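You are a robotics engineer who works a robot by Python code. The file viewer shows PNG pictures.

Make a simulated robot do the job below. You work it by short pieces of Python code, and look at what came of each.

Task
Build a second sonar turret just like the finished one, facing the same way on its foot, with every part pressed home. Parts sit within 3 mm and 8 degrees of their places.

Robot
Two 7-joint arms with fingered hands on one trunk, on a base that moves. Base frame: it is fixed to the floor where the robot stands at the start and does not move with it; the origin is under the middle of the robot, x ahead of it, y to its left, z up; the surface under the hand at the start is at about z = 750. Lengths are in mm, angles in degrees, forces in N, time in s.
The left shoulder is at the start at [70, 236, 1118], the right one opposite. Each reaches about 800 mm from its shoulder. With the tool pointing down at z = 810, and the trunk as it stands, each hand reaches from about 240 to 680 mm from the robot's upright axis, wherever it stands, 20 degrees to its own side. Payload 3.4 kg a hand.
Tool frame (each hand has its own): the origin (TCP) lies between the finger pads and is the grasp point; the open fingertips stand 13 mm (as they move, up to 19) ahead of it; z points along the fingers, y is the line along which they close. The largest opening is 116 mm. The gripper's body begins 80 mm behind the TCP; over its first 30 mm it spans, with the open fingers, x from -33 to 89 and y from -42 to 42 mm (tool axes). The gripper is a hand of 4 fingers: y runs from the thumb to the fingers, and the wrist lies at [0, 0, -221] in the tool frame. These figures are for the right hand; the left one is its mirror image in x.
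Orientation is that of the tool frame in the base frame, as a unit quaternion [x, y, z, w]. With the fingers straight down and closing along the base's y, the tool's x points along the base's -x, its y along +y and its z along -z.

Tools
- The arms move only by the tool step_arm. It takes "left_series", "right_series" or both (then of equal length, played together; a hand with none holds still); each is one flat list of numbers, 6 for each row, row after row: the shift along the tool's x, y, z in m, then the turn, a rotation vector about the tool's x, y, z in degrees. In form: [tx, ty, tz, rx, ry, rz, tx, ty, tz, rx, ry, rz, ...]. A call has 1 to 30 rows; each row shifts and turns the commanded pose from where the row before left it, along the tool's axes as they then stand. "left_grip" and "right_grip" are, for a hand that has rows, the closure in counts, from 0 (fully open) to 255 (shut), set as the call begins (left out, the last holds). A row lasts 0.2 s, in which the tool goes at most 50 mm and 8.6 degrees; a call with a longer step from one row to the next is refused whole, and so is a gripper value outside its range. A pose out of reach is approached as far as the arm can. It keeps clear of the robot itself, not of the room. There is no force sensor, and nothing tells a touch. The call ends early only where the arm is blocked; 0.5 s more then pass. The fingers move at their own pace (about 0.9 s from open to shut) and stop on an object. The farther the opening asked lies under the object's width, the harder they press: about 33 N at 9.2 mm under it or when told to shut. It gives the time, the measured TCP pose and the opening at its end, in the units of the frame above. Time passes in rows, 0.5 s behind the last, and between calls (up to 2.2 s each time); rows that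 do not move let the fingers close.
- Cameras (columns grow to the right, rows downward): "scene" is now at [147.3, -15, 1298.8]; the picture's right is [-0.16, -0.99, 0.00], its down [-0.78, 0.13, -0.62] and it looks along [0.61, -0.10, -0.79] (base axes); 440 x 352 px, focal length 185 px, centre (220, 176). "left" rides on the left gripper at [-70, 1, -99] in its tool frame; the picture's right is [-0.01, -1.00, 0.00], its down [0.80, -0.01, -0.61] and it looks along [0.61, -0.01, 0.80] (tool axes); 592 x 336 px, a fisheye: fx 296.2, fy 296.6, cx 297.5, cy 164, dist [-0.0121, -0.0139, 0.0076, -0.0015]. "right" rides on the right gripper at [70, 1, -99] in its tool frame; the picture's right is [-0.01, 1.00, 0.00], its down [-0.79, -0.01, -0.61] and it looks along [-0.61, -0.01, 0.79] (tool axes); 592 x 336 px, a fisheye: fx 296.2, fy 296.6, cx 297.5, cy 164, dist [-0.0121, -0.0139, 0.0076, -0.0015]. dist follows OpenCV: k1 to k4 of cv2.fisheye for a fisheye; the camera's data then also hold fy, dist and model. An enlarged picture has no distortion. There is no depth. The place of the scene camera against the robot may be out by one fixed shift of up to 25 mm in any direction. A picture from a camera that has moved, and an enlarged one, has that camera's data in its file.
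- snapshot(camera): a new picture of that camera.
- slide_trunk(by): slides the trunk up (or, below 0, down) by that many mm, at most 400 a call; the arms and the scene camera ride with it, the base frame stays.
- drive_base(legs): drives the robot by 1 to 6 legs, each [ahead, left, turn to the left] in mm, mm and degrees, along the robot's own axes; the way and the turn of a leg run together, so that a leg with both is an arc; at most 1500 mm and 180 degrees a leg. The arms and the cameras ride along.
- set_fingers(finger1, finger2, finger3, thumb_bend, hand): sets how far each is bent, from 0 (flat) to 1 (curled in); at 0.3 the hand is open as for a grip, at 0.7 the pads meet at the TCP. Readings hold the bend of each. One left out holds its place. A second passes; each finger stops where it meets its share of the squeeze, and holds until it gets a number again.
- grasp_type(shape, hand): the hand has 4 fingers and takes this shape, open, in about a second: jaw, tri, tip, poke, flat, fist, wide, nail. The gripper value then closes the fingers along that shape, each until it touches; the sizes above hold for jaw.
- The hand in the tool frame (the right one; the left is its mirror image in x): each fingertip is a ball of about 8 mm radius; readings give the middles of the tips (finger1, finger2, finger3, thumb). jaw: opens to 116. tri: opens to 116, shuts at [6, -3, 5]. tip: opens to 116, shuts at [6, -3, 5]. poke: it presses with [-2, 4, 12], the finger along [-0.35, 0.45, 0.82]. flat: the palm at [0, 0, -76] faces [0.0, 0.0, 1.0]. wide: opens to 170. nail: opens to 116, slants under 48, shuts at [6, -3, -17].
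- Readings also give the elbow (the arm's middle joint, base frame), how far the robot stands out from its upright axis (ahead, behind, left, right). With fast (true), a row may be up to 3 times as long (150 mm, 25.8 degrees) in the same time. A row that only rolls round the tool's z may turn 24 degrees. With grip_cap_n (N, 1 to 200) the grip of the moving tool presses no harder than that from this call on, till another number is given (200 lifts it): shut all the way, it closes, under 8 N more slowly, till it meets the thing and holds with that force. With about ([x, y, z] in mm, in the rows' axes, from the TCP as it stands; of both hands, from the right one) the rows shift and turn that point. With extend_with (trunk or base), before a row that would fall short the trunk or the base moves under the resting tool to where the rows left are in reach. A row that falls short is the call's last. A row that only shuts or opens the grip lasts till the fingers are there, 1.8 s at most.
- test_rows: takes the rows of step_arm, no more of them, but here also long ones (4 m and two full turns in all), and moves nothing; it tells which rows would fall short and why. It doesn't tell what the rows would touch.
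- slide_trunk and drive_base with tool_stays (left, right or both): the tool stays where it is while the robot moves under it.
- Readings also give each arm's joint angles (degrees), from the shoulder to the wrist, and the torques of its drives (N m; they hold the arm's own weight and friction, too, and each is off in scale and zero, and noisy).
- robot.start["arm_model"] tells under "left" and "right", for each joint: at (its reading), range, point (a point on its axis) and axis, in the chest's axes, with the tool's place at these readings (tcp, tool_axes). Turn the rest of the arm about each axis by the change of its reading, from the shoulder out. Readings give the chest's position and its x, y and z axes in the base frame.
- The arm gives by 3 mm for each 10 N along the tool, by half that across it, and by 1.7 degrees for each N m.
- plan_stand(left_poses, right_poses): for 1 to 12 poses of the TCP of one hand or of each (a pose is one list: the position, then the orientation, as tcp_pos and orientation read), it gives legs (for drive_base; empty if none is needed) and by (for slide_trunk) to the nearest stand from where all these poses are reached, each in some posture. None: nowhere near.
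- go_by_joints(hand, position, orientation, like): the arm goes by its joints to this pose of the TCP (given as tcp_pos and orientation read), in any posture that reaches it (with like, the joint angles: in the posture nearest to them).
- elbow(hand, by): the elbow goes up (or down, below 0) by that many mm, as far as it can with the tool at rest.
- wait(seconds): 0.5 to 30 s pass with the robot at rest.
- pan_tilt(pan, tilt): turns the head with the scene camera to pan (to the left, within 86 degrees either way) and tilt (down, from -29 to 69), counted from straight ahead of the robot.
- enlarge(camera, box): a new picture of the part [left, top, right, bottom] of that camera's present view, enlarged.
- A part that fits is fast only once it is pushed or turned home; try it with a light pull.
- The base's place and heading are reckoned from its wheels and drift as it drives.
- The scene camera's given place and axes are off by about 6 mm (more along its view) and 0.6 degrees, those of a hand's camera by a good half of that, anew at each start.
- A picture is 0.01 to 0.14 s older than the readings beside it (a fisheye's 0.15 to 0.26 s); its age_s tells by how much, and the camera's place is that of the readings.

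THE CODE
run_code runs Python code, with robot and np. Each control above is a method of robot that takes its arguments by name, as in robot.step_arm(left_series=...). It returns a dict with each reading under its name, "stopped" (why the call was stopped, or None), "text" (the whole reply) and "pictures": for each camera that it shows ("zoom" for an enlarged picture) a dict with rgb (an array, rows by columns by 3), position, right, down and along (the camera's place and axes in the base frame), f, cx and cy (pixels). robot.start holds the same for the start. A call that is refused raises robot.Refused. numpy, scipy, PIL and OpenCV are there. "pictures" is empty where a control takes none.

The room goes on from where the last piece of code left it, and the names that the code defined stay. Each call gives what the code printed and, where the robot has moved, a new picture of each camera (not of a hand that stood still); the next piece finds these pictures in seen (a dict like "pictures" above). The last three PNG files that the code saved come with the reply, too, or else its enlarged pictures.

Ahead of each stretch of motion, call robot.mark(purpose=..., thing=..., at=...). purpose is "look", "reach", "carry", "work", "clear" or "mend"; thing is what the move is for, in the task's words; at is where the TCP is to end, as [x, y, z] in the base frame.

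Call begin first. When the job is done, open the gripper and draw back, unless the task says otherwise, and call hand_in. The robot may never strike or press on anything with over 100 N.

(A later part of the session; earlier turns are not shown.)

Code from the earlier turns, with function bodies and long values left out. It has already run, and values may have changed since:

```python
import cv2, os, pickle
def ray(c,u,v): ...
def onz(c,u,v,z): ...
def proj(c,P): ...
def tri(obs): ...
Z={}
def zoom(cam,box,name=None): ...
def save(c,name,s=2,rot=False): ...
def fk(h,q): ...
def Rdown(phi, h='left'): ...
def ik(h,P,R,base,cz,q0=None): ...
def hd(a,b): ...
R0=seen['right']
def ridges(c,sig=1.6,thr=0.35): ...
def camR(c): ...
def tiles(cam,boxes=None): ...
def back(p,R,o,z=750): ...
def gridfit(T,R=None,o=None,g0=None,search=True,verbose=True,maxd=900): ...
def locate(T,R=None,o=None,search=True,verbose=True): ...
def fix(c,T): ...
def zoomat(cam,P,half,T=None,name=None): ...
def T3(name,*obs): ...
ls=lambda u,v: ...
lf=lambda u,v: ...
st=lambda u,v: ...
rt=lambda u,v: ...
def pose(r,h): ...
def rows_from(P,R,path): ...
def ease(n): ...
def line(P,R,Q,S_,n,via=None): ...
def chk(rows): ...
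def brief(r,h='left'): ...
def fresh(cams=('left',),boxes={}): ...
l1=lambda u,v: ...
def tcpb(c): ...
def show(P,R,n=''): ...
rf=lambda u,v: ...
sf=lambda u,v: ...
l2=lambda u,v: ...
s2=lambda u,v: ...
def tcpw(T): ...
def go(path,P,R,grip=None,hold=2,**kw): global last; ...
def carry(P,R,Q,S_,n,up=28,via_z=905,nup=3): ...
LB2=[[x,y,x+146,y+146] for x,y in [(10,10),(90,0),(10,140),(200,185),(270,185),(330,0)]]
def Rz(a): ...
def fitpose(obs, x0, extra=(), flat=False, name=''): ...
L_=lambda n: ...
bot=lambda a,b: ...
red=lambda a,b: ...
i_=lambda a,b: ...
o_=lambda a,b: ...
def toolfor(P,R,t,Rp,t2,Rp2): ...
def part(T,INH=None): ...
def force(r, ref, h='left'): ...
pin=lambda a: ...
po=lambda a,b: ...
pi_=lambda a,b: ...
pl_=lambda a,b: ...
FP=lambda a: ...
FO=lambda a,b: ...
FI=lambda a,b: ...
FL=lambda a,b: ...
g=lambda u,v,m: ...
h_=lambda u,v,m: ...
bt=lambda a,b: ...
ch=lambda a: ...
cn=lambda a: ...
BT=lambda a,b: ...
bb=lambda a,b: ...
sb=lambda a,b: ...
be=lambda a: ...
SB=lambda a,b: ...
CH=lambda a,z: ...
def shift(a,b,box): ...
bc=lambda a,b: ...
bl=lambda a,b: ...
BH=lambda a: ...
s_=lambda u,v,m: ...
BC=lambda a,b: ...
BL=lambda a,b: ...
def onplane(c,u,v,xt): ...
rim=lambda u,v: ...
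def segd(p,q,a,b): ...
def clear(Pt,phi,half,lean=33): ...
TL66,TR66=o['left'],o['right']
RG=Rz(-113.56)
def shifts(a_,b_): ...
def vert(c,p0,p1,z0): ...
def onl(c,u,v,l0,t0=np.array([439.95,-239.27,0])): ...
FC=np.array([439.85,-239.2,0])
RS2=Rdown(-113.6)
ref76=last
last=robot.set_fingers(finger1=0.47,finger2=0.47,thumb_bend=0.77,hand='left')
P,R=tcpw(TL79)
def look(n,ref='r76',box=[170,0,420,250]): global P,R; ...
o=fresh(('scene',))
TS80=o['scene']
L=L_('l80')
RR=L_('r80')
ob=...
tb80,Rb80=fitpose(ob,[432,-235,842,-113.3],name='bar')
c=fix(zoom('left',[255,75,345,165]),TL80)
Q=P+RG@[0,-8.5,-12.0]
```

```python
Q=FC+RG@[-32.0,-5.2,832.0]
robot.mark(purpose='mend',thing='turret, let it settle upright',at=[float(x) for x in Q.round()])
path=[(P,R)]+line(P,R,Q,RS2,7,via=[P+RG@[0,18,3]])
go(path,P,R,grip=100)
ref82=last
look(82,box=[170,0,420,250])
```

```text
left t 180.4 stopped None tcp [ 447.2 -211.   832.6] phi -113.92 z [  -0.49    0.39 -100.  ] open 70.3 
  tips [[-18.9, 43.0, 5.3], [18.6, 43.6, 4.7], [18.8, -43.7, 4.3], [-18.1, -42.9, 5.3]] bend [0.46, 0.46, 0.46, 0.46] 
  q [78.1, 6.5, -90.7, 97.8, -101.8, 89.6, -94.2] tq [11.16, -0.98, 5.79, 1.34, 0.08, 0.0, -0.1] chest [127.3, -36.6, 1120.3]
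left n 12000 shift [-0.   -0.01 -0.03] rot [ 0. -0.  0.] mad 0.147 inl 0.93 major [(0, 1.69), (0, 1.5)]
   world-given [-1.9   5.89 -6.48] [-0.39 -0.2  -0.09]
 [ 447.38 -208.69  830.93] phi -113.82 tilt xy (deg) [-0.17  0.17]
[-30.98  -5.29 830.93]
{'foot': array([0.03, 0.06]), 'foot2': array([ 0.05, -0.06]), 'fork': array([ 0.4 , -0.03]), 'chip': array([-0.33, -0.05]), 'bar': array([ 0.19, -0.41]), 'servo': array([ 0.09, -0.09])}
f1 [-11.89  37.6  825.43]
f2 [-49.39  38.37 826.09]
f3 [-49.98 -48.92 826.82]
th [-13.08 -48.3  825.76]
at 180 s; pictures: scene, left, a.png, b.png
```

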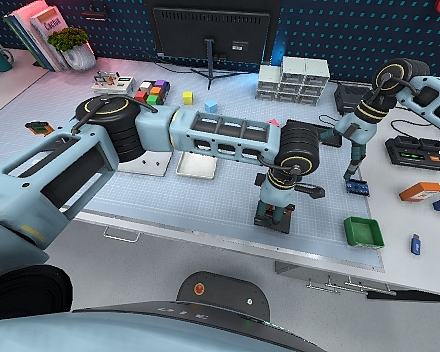

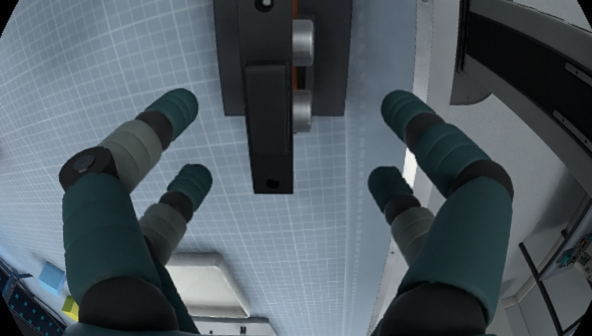

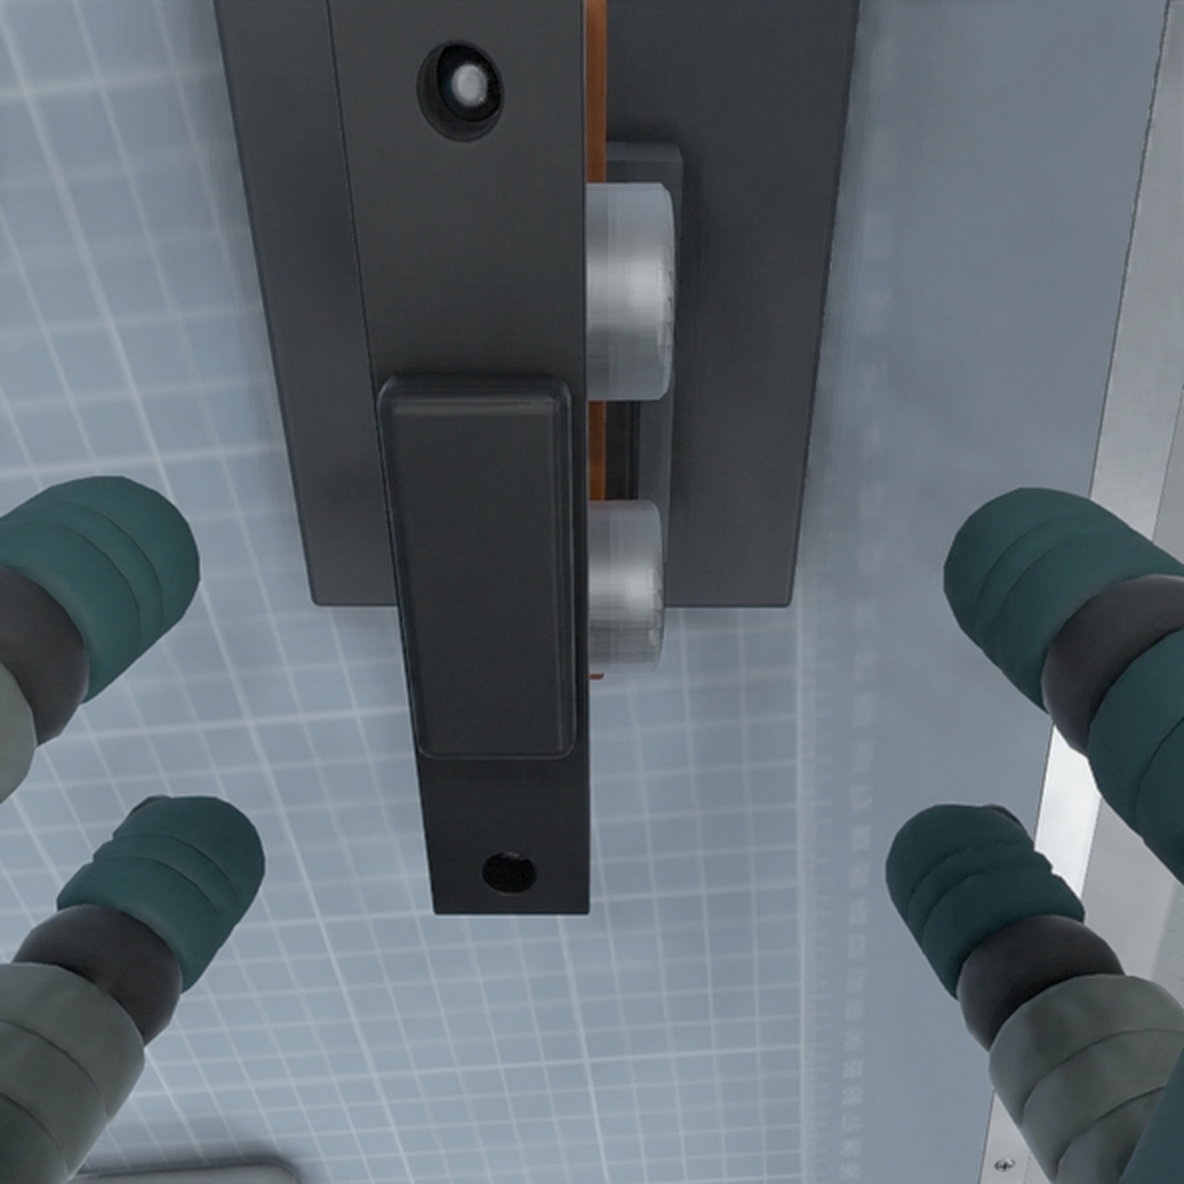

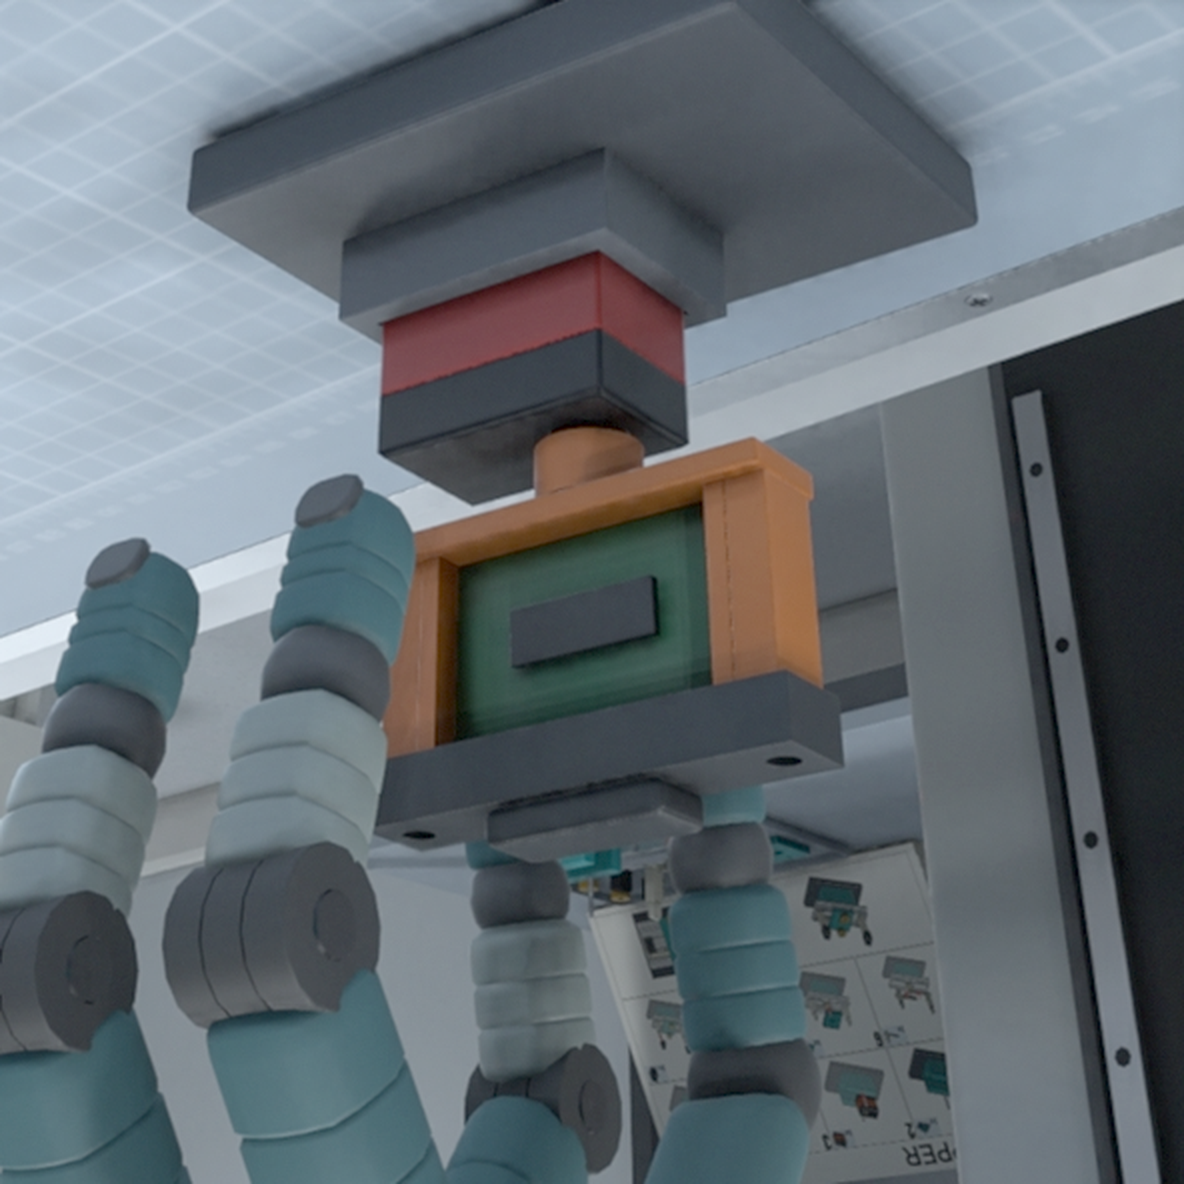

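```python
def sh2(a_,b_,u,v,h=22):
    A=cv2.cvtColor(Z[a_]['rgb'],cv2.COLOR_RGB2GRAY).astype(np.float32);B=cv2.cvtColor(Z[b_]['rgb'],cv2.COLOR_RGB2GRAY).astype(np.float32)
    A=cv2.GaussianBlur(cv2.resize(A,None,fx=2,fy=2,interpolation=cv2.INTER_CUBIC),(0,0),1.2);B=cv2.GaussianBlur(cv2.resize(B,None,fx=2,fy=2,interpolation=cv2.INTER_CUBIC),(0,0),1.2)
    m=14;res=cv2.matchTemplate(B[v-h-m:v+h+m,u-h-m:u+h+m],A[v-h:v+h,u-h:u+h],cv2.TM_CCOEFF_NORMED);j,i=np.unravel_index(res.argmax(),res.shape)
    def sub(w,k): return k+(0.5*(w[k-1]-w[k+1])/(w[k-1]-2*w[k]+w[k+1]) if 0<k<len(w)-1 else 0)
    return np.array([sub(res[j],i)-m,sub(res[:,i],j)-m])/7.0
FT=dict(sockN=(607,227),sockL=(342,318),sockR=(724,316),servoN=(598,331),servoL=(381,455),servoR=(686,443),hub=(560,432),forkN=(752,440),forkR=(809,476),postN=(765,475),chipT=(655,578),chipB=(658,633),barN=(786,677),barH=(783,764),barR=(840,768))
def cmp(a_,b_):
    print(a_,'->',b_,' '.join('%s(%.2f,%.2f)'%(k,*sh2(a_,b_,*p)) for k,p in FT.items()))
cmp('r76','r82');cmp('r76','r69')
# cans in the left pictures
for n,pts in (('l76',dict(nT=(700,336),nB=(700,530),fT=(690,613),fB=(690,768),faceN=(732,440),faceF=(717,700))),('l82',dict(nT=(640,184),nB=(640,400),fT=(630,501),fB=(630,670),faceN=(677,300),faceF=(664,600)))):
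    c=Z[n];print(n,{k:(RG.T@(onz(c,u/2,v/2,827.9)-FC))[:2].round(2) for k,(u,v) in pts.items()})
L=L_('l76');tb_,Rb_=fitpose([L(557,316,BH(1)),L(576,974,BH(-1)),L(442,233,BC(1,1)),L(670,233,BC(1,-1)),L(505,1009,BC(-1,1)),L(650,1010,BC(-1,-1))],[440,-239,842,-113.5],flat=True,name='bar76');print(RG.T@(tb_-FC))
L=L_('l82');tb_,Rb_=fitpose([L(460,90,BH(1)),L(509,873,BH(-1)),L(435,913,BC(-1,1)),L(589,913,BC(-1,-1))],[440,-239,842,-113.5],flat=True,name='bar82');print(RG.T@(tb_-FC))
c=fix(zoom('left',[270,5,335,70]),TL82);save((255*(c['rgb']/255.)**.7).astype(np.uint8),'a.png',2)
c=zoomat('right',[440,-239,805],22,TR66,'r82h');save((255*(c['rgb']/255.)**.6).astype(np.uint8),'b.png',2)
```

```text
r76 -> r82 sockN(-0.03,0.00) sockL(0.11,-0.03) sockR(-0.03,-0.04) servoN(0.43,-0.14) servoL(0.02,-0.40) servoR(0.07,0.00) hub(0.10,-0.18) forkN(0.45,-0.05) forkR(0.31,-0.00) postN(0.59,0.00) chipT(-0.39,-0.03) chipB(-0.32,-0.19) barN(0.42,-0.33) barH(0.13,-0.45) barR(0.09,-0.39)
r76 -> r69 sockN(0.34,-0.19) sockL(0.16,-0.29) sockR(0.14,-0.17) servoN(0.23,-0.26) servoL(-0.20,-0.51) servoR(-0.03,-0.25) hub(0.00,-0.40) forkN(0.42,-0.19) forkR(0.13,-0.18) postN(0.38,-0.27) chipT(0.14,-0.29) chipB(0.42,-0.74) barN(0.93,-0.44) barH(0.64,-0.61) barR(0.58,-0.45)
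l76 {'nT': array([ 21.54, -10.77]), 'nB': array([  4.45, -11.8 ]), 'fT': array([ -4.04, -11.35]), 'fB': array([-22.29, -12.35]), 'faceN': array([ 12.85, -14.09]), 'faceF': array([-13.83, -14.61])}
l82 {'nT': array([ 20.38, -11.17]), 'nB': array([  3.9 , -11.53]), 'fT': array([ -5.15, -10.83]), 'fB': array([-22.76, -11.11]), 'faceN': array([ 11.97, -14.35]), 'faceF': array([-15.04, -14.22])}
bar76 pos [ 439.56 -238.94  842.65] yaw -112.67 up xy(deg) [0. 0.] extra [] 
   err [0.09 0.05 0.07 0.06 0.08 0.06]
[ -0.12  -0.37 842.65]
bar82 pos [ 439.64 -238.89  842.33] yaw -113.50 up xy(deg) [0. 0.] extra [] 
   err [0.01 0.08 0.06 0.05]
[ -0.2   -0.32 842.33]
at 180 s; pictures: a.png, b.png
```

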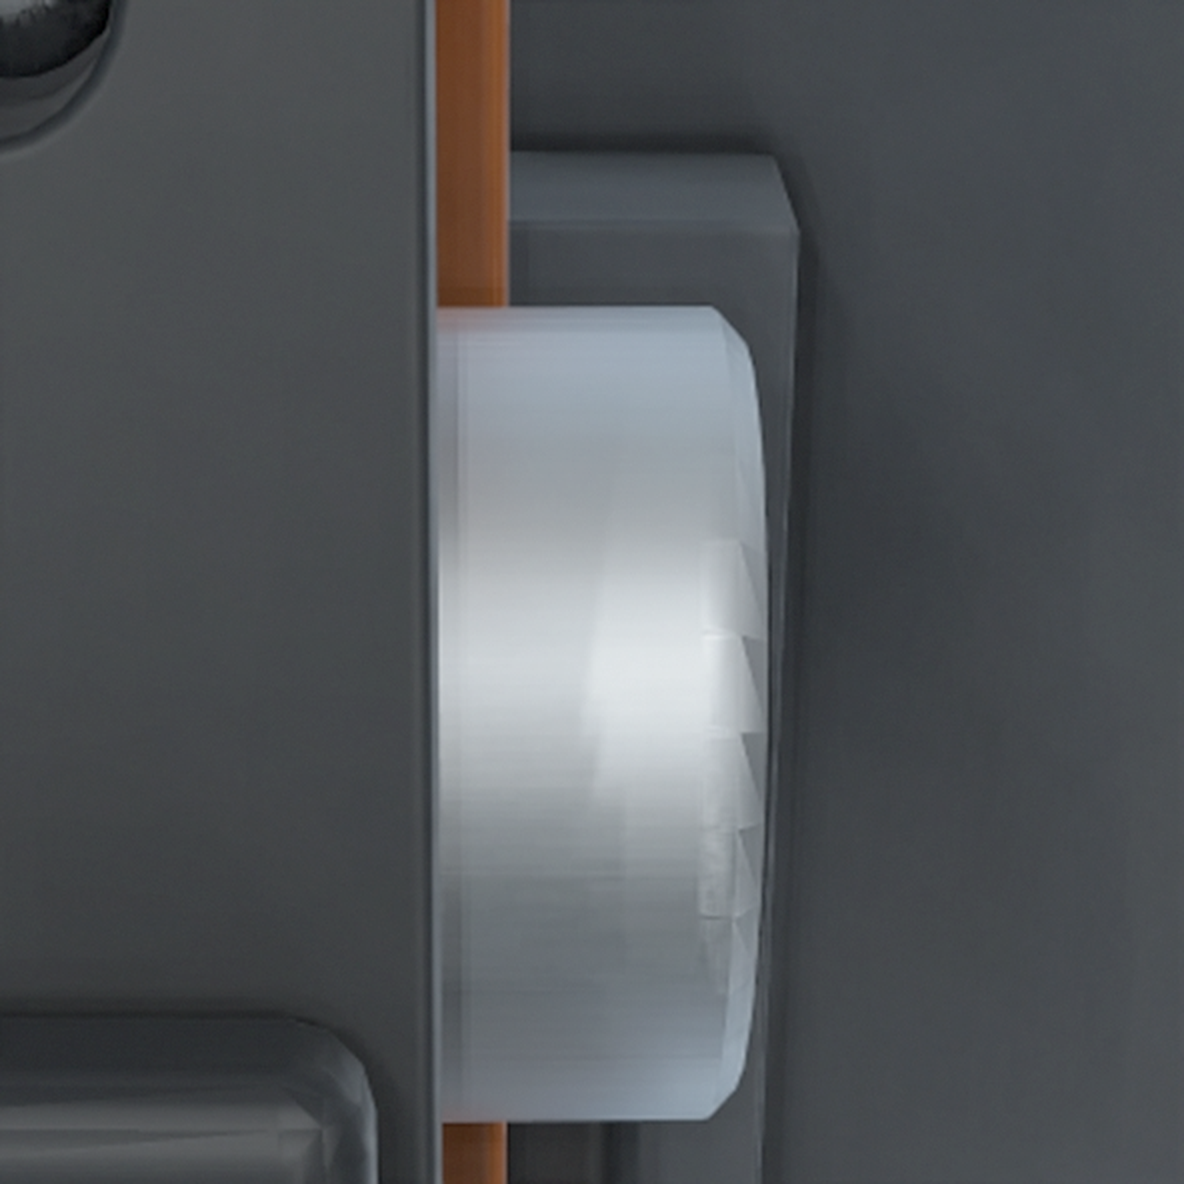

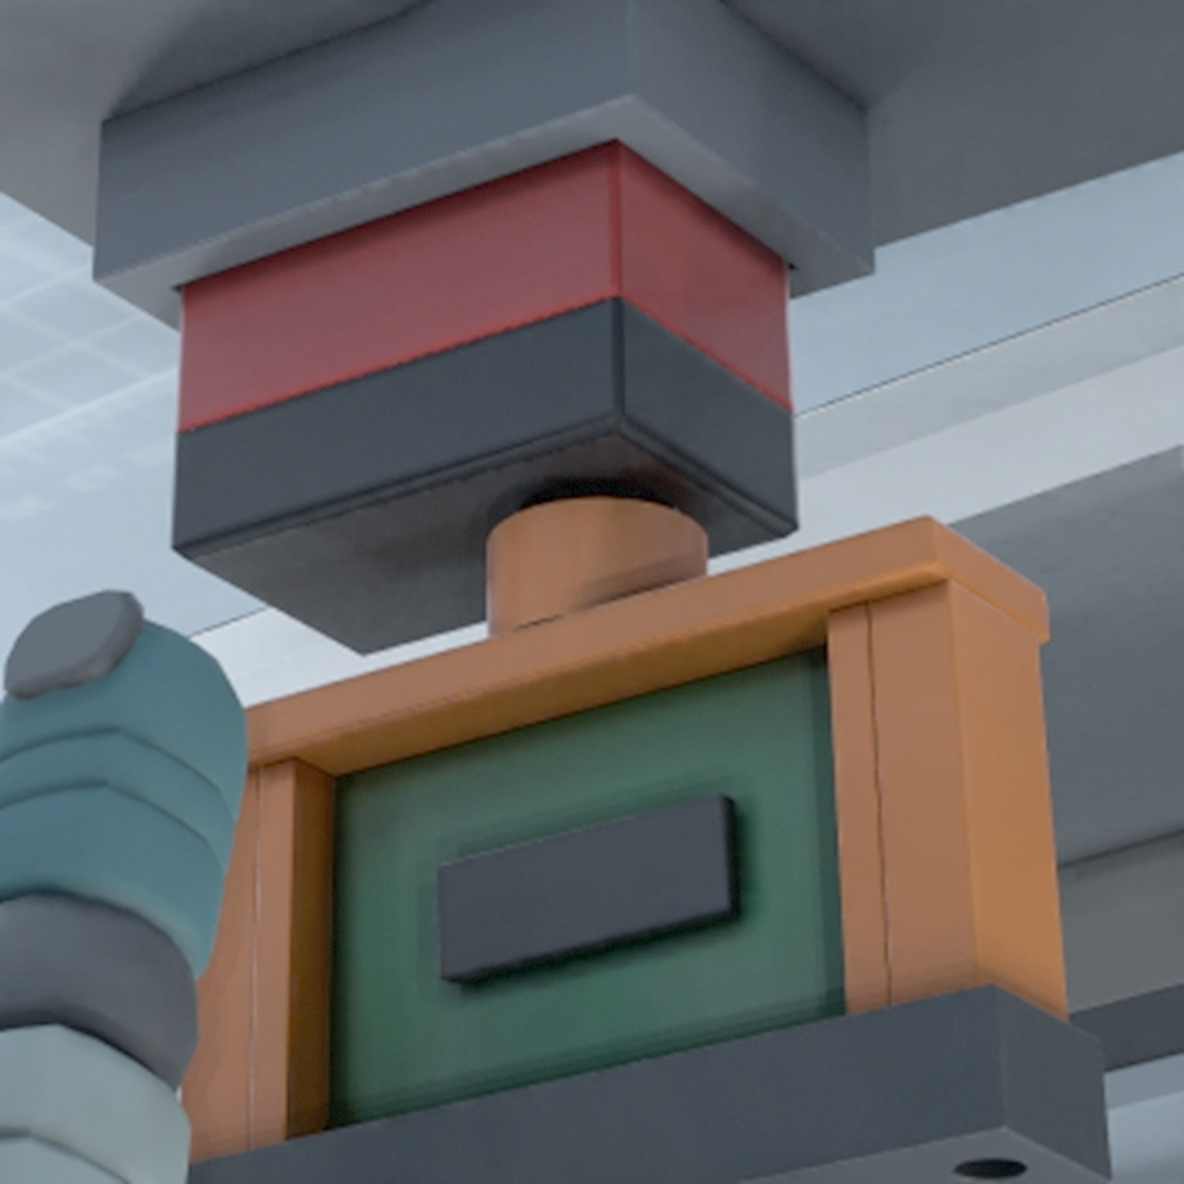

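```python
Q=FC+RG@[-28.9,-6.0,832.3]
robot.mark(purpose='work',thing='sonar board, press it home',at=[float(x) for x in Q.round()])
go(line(P,R,Q,RS2,2),P,R,grip=188,hold=2)
ref83=last
look(83,ref='r82')
```

```text
left t 181.8 stopped None tcp [ 445.4 -210.9  833.1] phi -113.41 z [   0.16   -0.61 -100.  ] open 29.8 
  tips [[-18.8, 23.1, 4.5], [18.9, 22.7, 4.9], [18.1, -23.0, 5.0], [-17.7, -23.6, 5.4]] bend [0.59, 0.6, 0.6, 0.59] 
  q [78.2, 6.6, -90.7, 98.5, -102.3, 89.4, -93.1] tq [10.8, -0.16, 5.72, 1.19, 0.06, -0.09, -0.05] chest [127.3, -36.6, 1120.3]
left n 12000 shift [-0.01 -0.01  0.  ] rot [ 0.  0. -0.] mad 0.150 inl 0.94 major [(0, 1.71), (0, 1.57)]
   world-given [-1.6   5.57 -4.81] [-0.33 -0.26 -0.02]
 [ 446.25 -209.64  832.58] phi -113.31 tilt xy (deg) [ 0.25 -0.25]
[-29.65  -5.95 832.58]
{'foot': array([-0.01,  0.02]), 'foot2': array([0.01, 0.05]), 'fork': array([-0.14,  0.04]), 'chip': array([-0.09, -0.  ]), 'bar': array([0.09, 0.13]), 'servo': array([-0.04,  0.04])}
f1 [-10.94  17.26 828.25]
f2 [-48.64  16.7  827.77]
f3 [-47.64 -29.   827.41]
th [-11.84 -29.44 827.08]
at 182 s; pictures: scene, left, a.png, b.png
```

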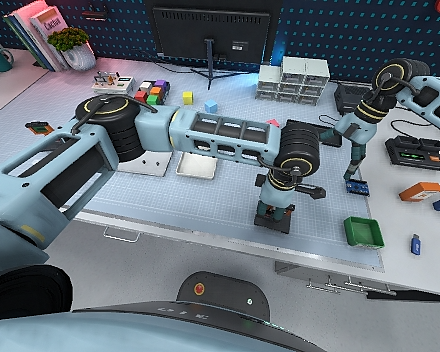

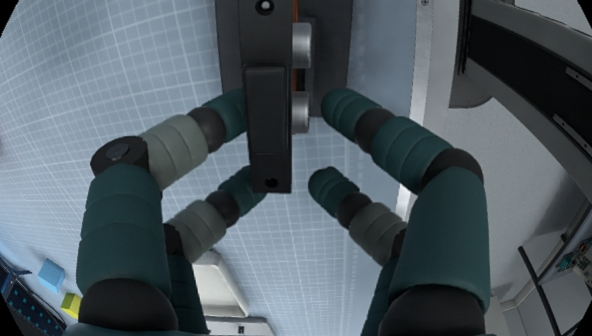

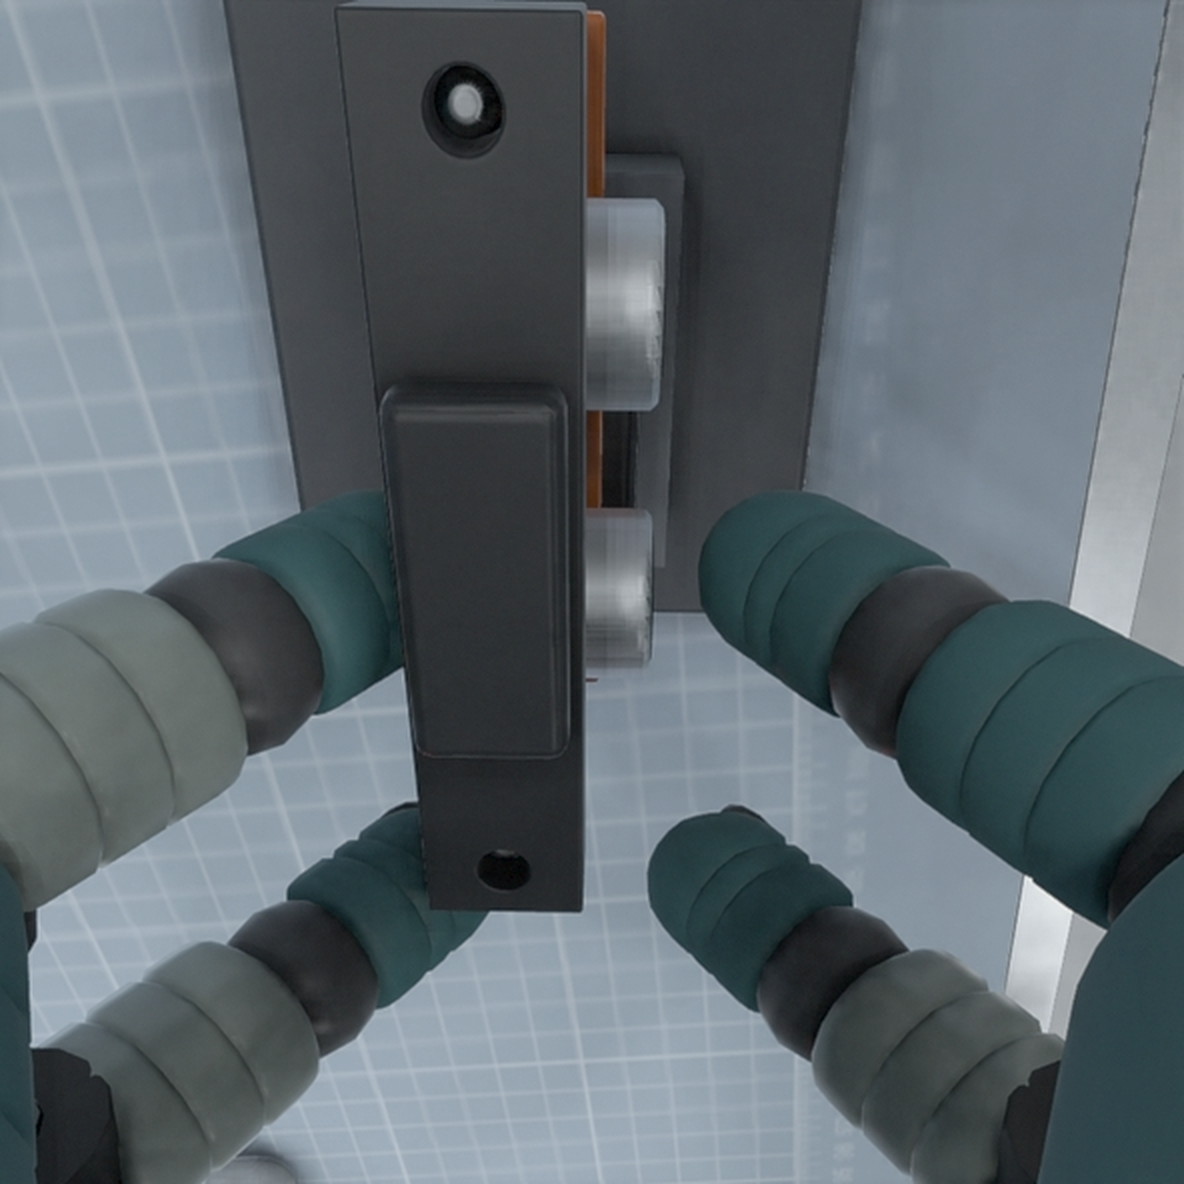

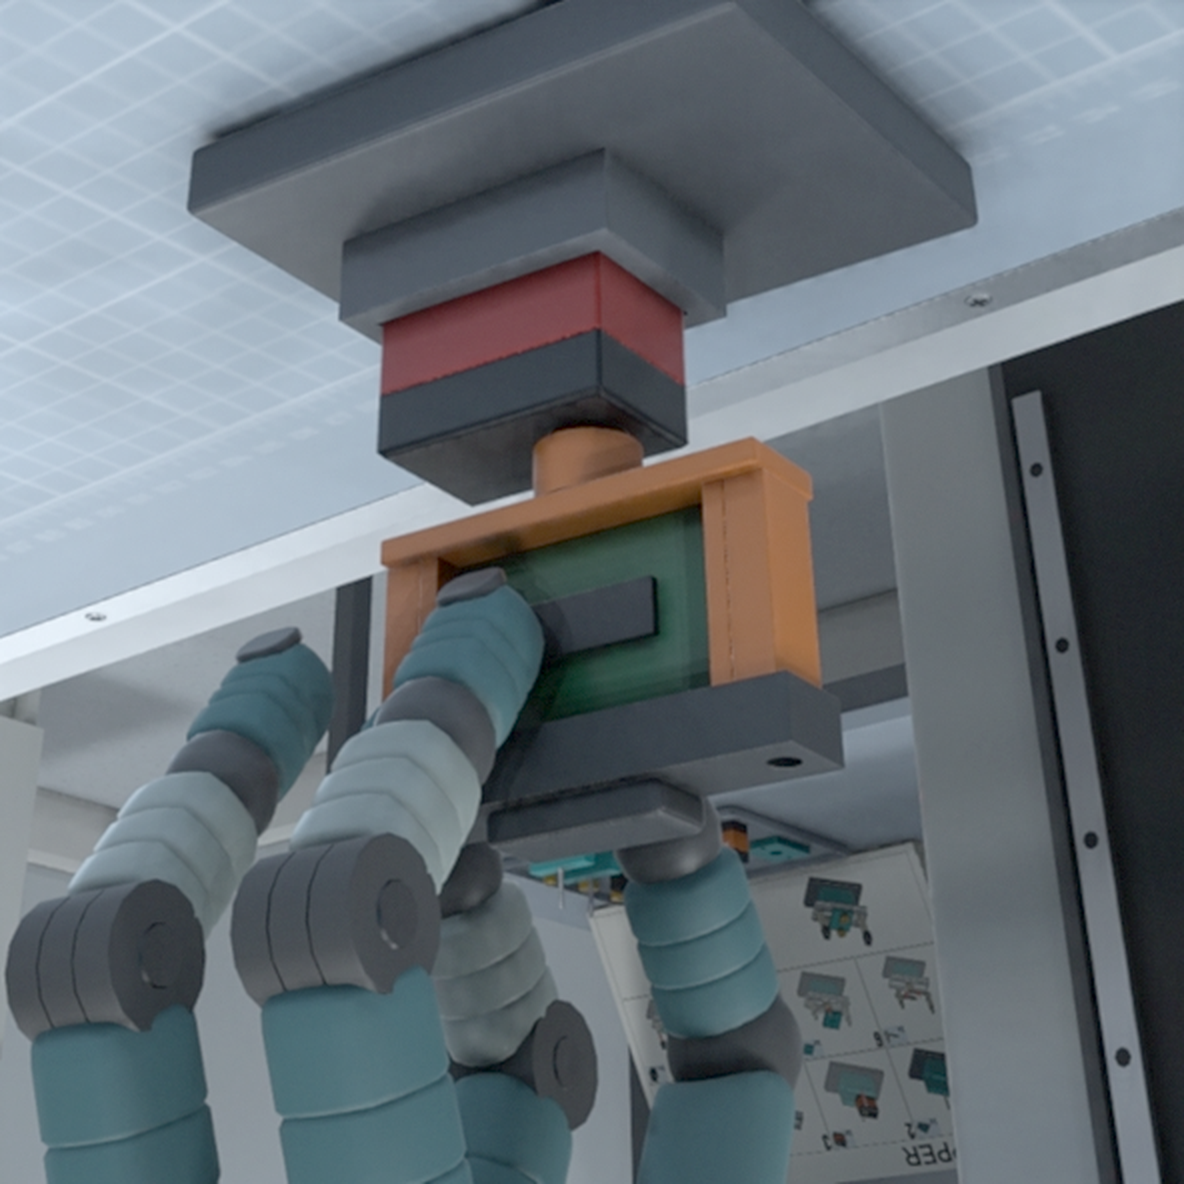

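```python
last=robot.step_arm(left_series=[0.0]*6*4,left_grip=255,grip_cap_n=28);brief(last);force(last,ref83)
P0=P.copy()
path=[(P0+np.array([0.04*d,0.04*d,-d]),R) for d in (1.5,3.5,6,8.5,10.5)]
go(path,P,R,hold=3);force(last,ref83)
look(84,ref='r83');cmp('r83','r84')
```

```text
left t 183.8 stopped None tcp [ 445.3 -210.9  833. ] phi -113.41 z [   0.16   -0.61 -100.  ] open 7.7 
  tips [[-19.6, 13.1, 5.1], [19.1, 5.1, 2.6], [19.2, -4.9, 3.1], [-19.3, -11.1, 2.9]] bend [0.66, 0.72, 0.72, 0.66] 
  q [78.1, 6.6, -90.7, 98.5, -102.3, 89.4, -93.1] tq [10.92, -0.28, 5.92, 1.01, -0.01, -0.02, -0.01] chest [127.3, -36.6, 1120.3]
force on tool ~ [-0.21  0.42 -0.19]
left t 185.5 stopped None tcp [ 445.5 -211.4  831.2] phi -113.42 z [  0.04  -1.89 -99.98] open 7.8 
  tips [[-18.9, 12.6, 3.6], [19.1, 5.1, 2.6], [19.2, -4.9, 3.1], [-19.3, -11.1, 2.9]] bend [0.67, 0.72, 0.72, 0.66] 
  q [77.7, 7.2, -91.0, 98.9, -102.9, 88.3, -93.2] tq [5.44, 1.69, -0.09, -0.42, -0.13, 0.42, -0.04] chest [125.6, -35.6, 1121.1]
force on tool ~ [-1.13 -0.78 18.16]
left n 12000 shift [-0.01 -0.02  0.02] rot [0. 0. 0.] mad 0.146 inl 0.94 major [(0, 1.78), (0, 1.56)]
   world-given [-2.13  5.08 -5.7 ] [-0.39 -0.28 -0.01]
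 [ 445.41 -209.11  829.33] phi -113.36 tilt xy (deg) [ 0.22 -1.05]
[-29.8   -6.93 829.33]
{'foot': array([-0.31, -0.19]), 'foot2': array([-0.31, -0.35]), 'fork': array([-0.32, -0.26]), 'chip': array([-0.41, -0.48]), 'bar': array([-0.49, -0.34]), 'servo': array([-0.38, -0.32])}
f1 [-10.9    5.78 826.16]
f2 [-48.88  -1.87 826.5 ]
f3 [-48.94 -11.86 825.89]
th [-10.42 -17.93 826.61]
r83 -> r84 sockN(-0.42,-0.44) sockL(-0.52,-0.44) sockR(-0.52,-0.32) servoN(-0.33,-0.50) servoL(-0.45,-0.46) servoR(-0.44,-0.50) hub(-0.60,-0.44) forkN(-0.32,-0.37) forkR(-0.40,-0.41) postN(-0.41,-0.31) chipT(-0.42,-0.48) chipB(-0.41,-0.54) barN(-0.57,-0.37) barH(-0.45,-0.37) barR(-0.45,-0.40)
at 186 s; pictures: scene, left, a.png, b.png
```

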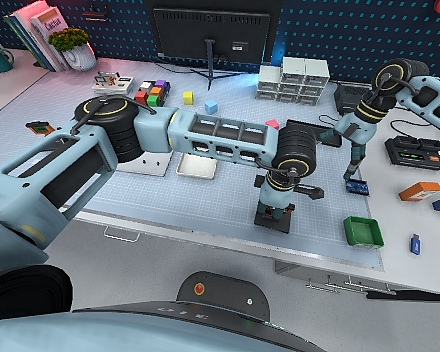

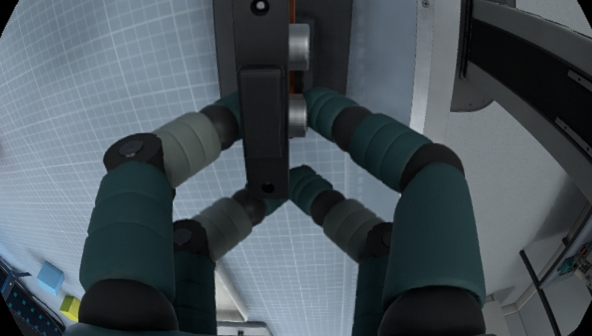

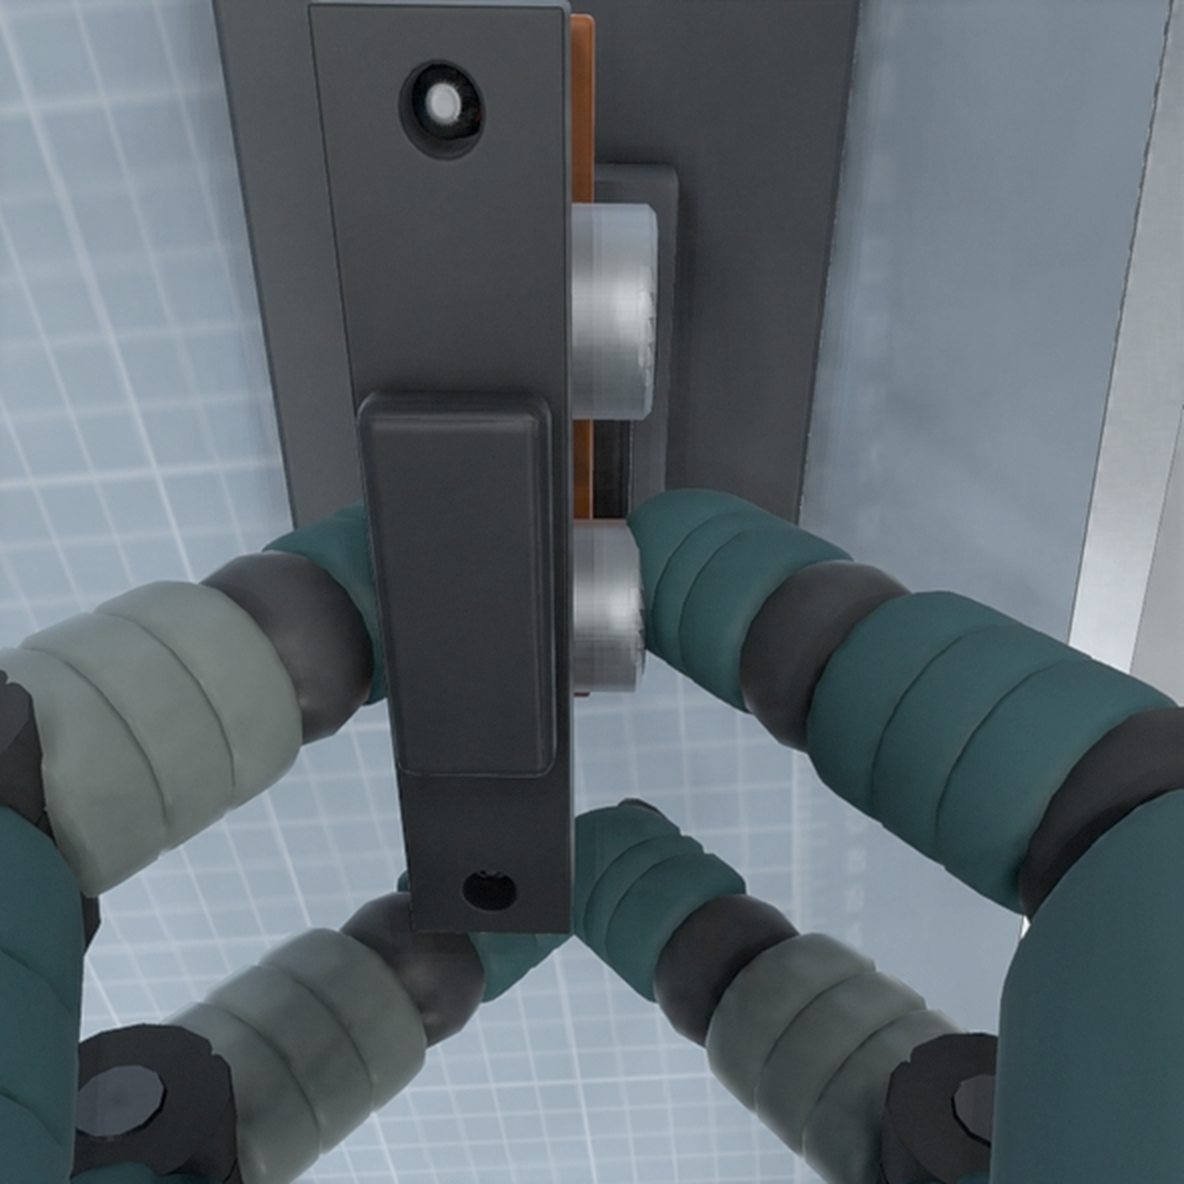

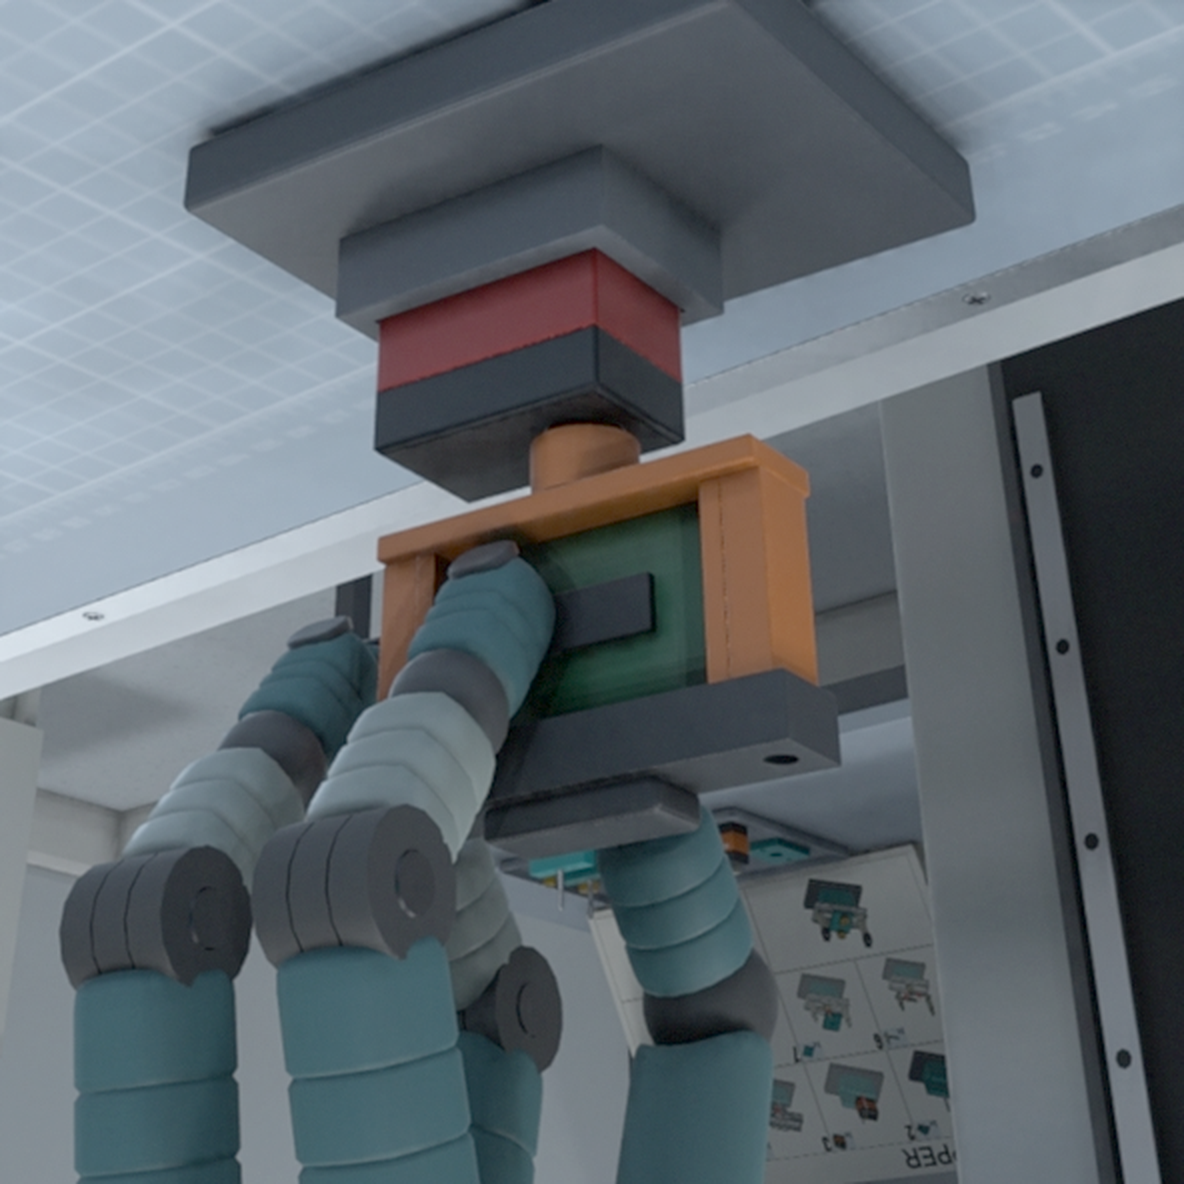

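```python
pp=lambda d:(P0+np.array([0.04*d,0.04*d,-d]),R0)
R0=tcpw(TL83)[1]
go([pp(13),pp(15)],*pp(10.5),hold=3);force(last,ref83)
robot.snapshot(camera='right');zoomat('right',[440,-239,815],70,TR66,'r85');cmp('r83','r85')
go([pp(d) for d in (11,6,2,-0.5,-2.0)],*pp(15),hold=3);force(last,ref83)
look(86,ref='r83');cmp('r83','r86')
```

```text
left t 186.6 stopped None tcp [ 444.7 -209.8  828.6] phi -113.52 z [ -0.07  -2.44 -99.97] open 8.4 
  tips [[-19.0, 14.3, 4.2], [19.1, 5.1, 2.6], [19.2, -4.9, 3.1], [-18.5, -10.2, 2.6]] bend [0.66, 0.72, 0.72, 0.66] 
  q [77.5, 7.3, -91.1, 98.9, -103.1, 87.9, -93.4] tq [4.05, 1.84, -2.28, -1.0, -0.39, 0.46, 0.01] chest [124.7, -34.9, 1122.0]
force on tool ~ [-1.53  0.   24.49]
r83 -> r85 sockN(-0.29,-0.79) sockL(-0.50,-0.76) sockR(-0.53,-0.59) servoN(-0.35,-0.87) servoL(-0.54,-0.88) servoR(-0.48,-0.93) hub(-0.73,-0.86) forkN(-0.38,-0.79) forkR(-0.38,-0.86) postN(-0.35,-0.84) chipT(-0.44,-0.91) chipB(-0.43,-0.95) barN(-0.46,-0.86) barH(-0.46,-0.87) barR(-0.44,-0.90)
left t 188.3 stopped None tcp [ 444.8 -210.3  835.6] phi -113.26 z [   0.16   -0.61 -100.  ] open 8.1 
  tips [[-19.0, 13.9, 4.4], [19.1, 5.1, 2.6], [19.2, -4.9, 3.1], [-18.5, -10.2, 2.6]] bend [0.66, 0.72, 0.72, 0.66] 
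  q [78.5, 6.8, -90.6, 99.0, -102.0, 89.6, -92.8] tq [11.48, -0.06, 5.88, 1.53, 0.0, 0.05, 0.03] chest [128.8, -37.5, 1121.2]
force on tool ~ [-0.01 -1.14 -1.99]
left n 12000 shift [-0.   -0.02 -0.01] rot [ 0. -0.  0.] mad 0.147 inl 0.94 major [(0, 1.74), (0, 1.55)]
   world-given [-1.92  4.15 -5.9 ] [-0.33 -0.21 -0.13]
 [ 445.42 -208.97  834.98] phi -113.33 tilt xy (deg) [ 0.24 -0.25]
[-29.93  -6.98 834.98]
{'foot': array([-0.06, -0.17]), 'foot2': array([-0.04, -0.17]), 'fork': array([-0.14, -0.11]), 'chip': array([-0.34,  4.77]), 'bar': array([0.16, 3.69]), 'servo': array([-0.18, -0.18])}
f1 [-10.98   7.02 830.7 ]
f2 [-49.05  -1.94 832.36]
f3 [-49.11 -11.93 831.81]
th [-11.39 -17.09 832.37]
r83 -> r86 sockN(-0.03,-0.19) sockL(-0.05,-0.21) sockR(-0.11,-0.15) servoN(-0.03,-0.24) servoL(-0.19,-0.22) servoR(-0.19,-0.29) hub(-0.50,-0.12) forkN(-0.17,-0.15) forkR(-0.19,-0.21) postN(-0.15,-0.16) chipT(-1.19,1.60) chipB(-0.28,1.64) barN(-1.42,0.48) barH(-1.01,-1.30) barR(0.02,1.67)
at 188 s; pictures: scene, left, a.png, b.png
```

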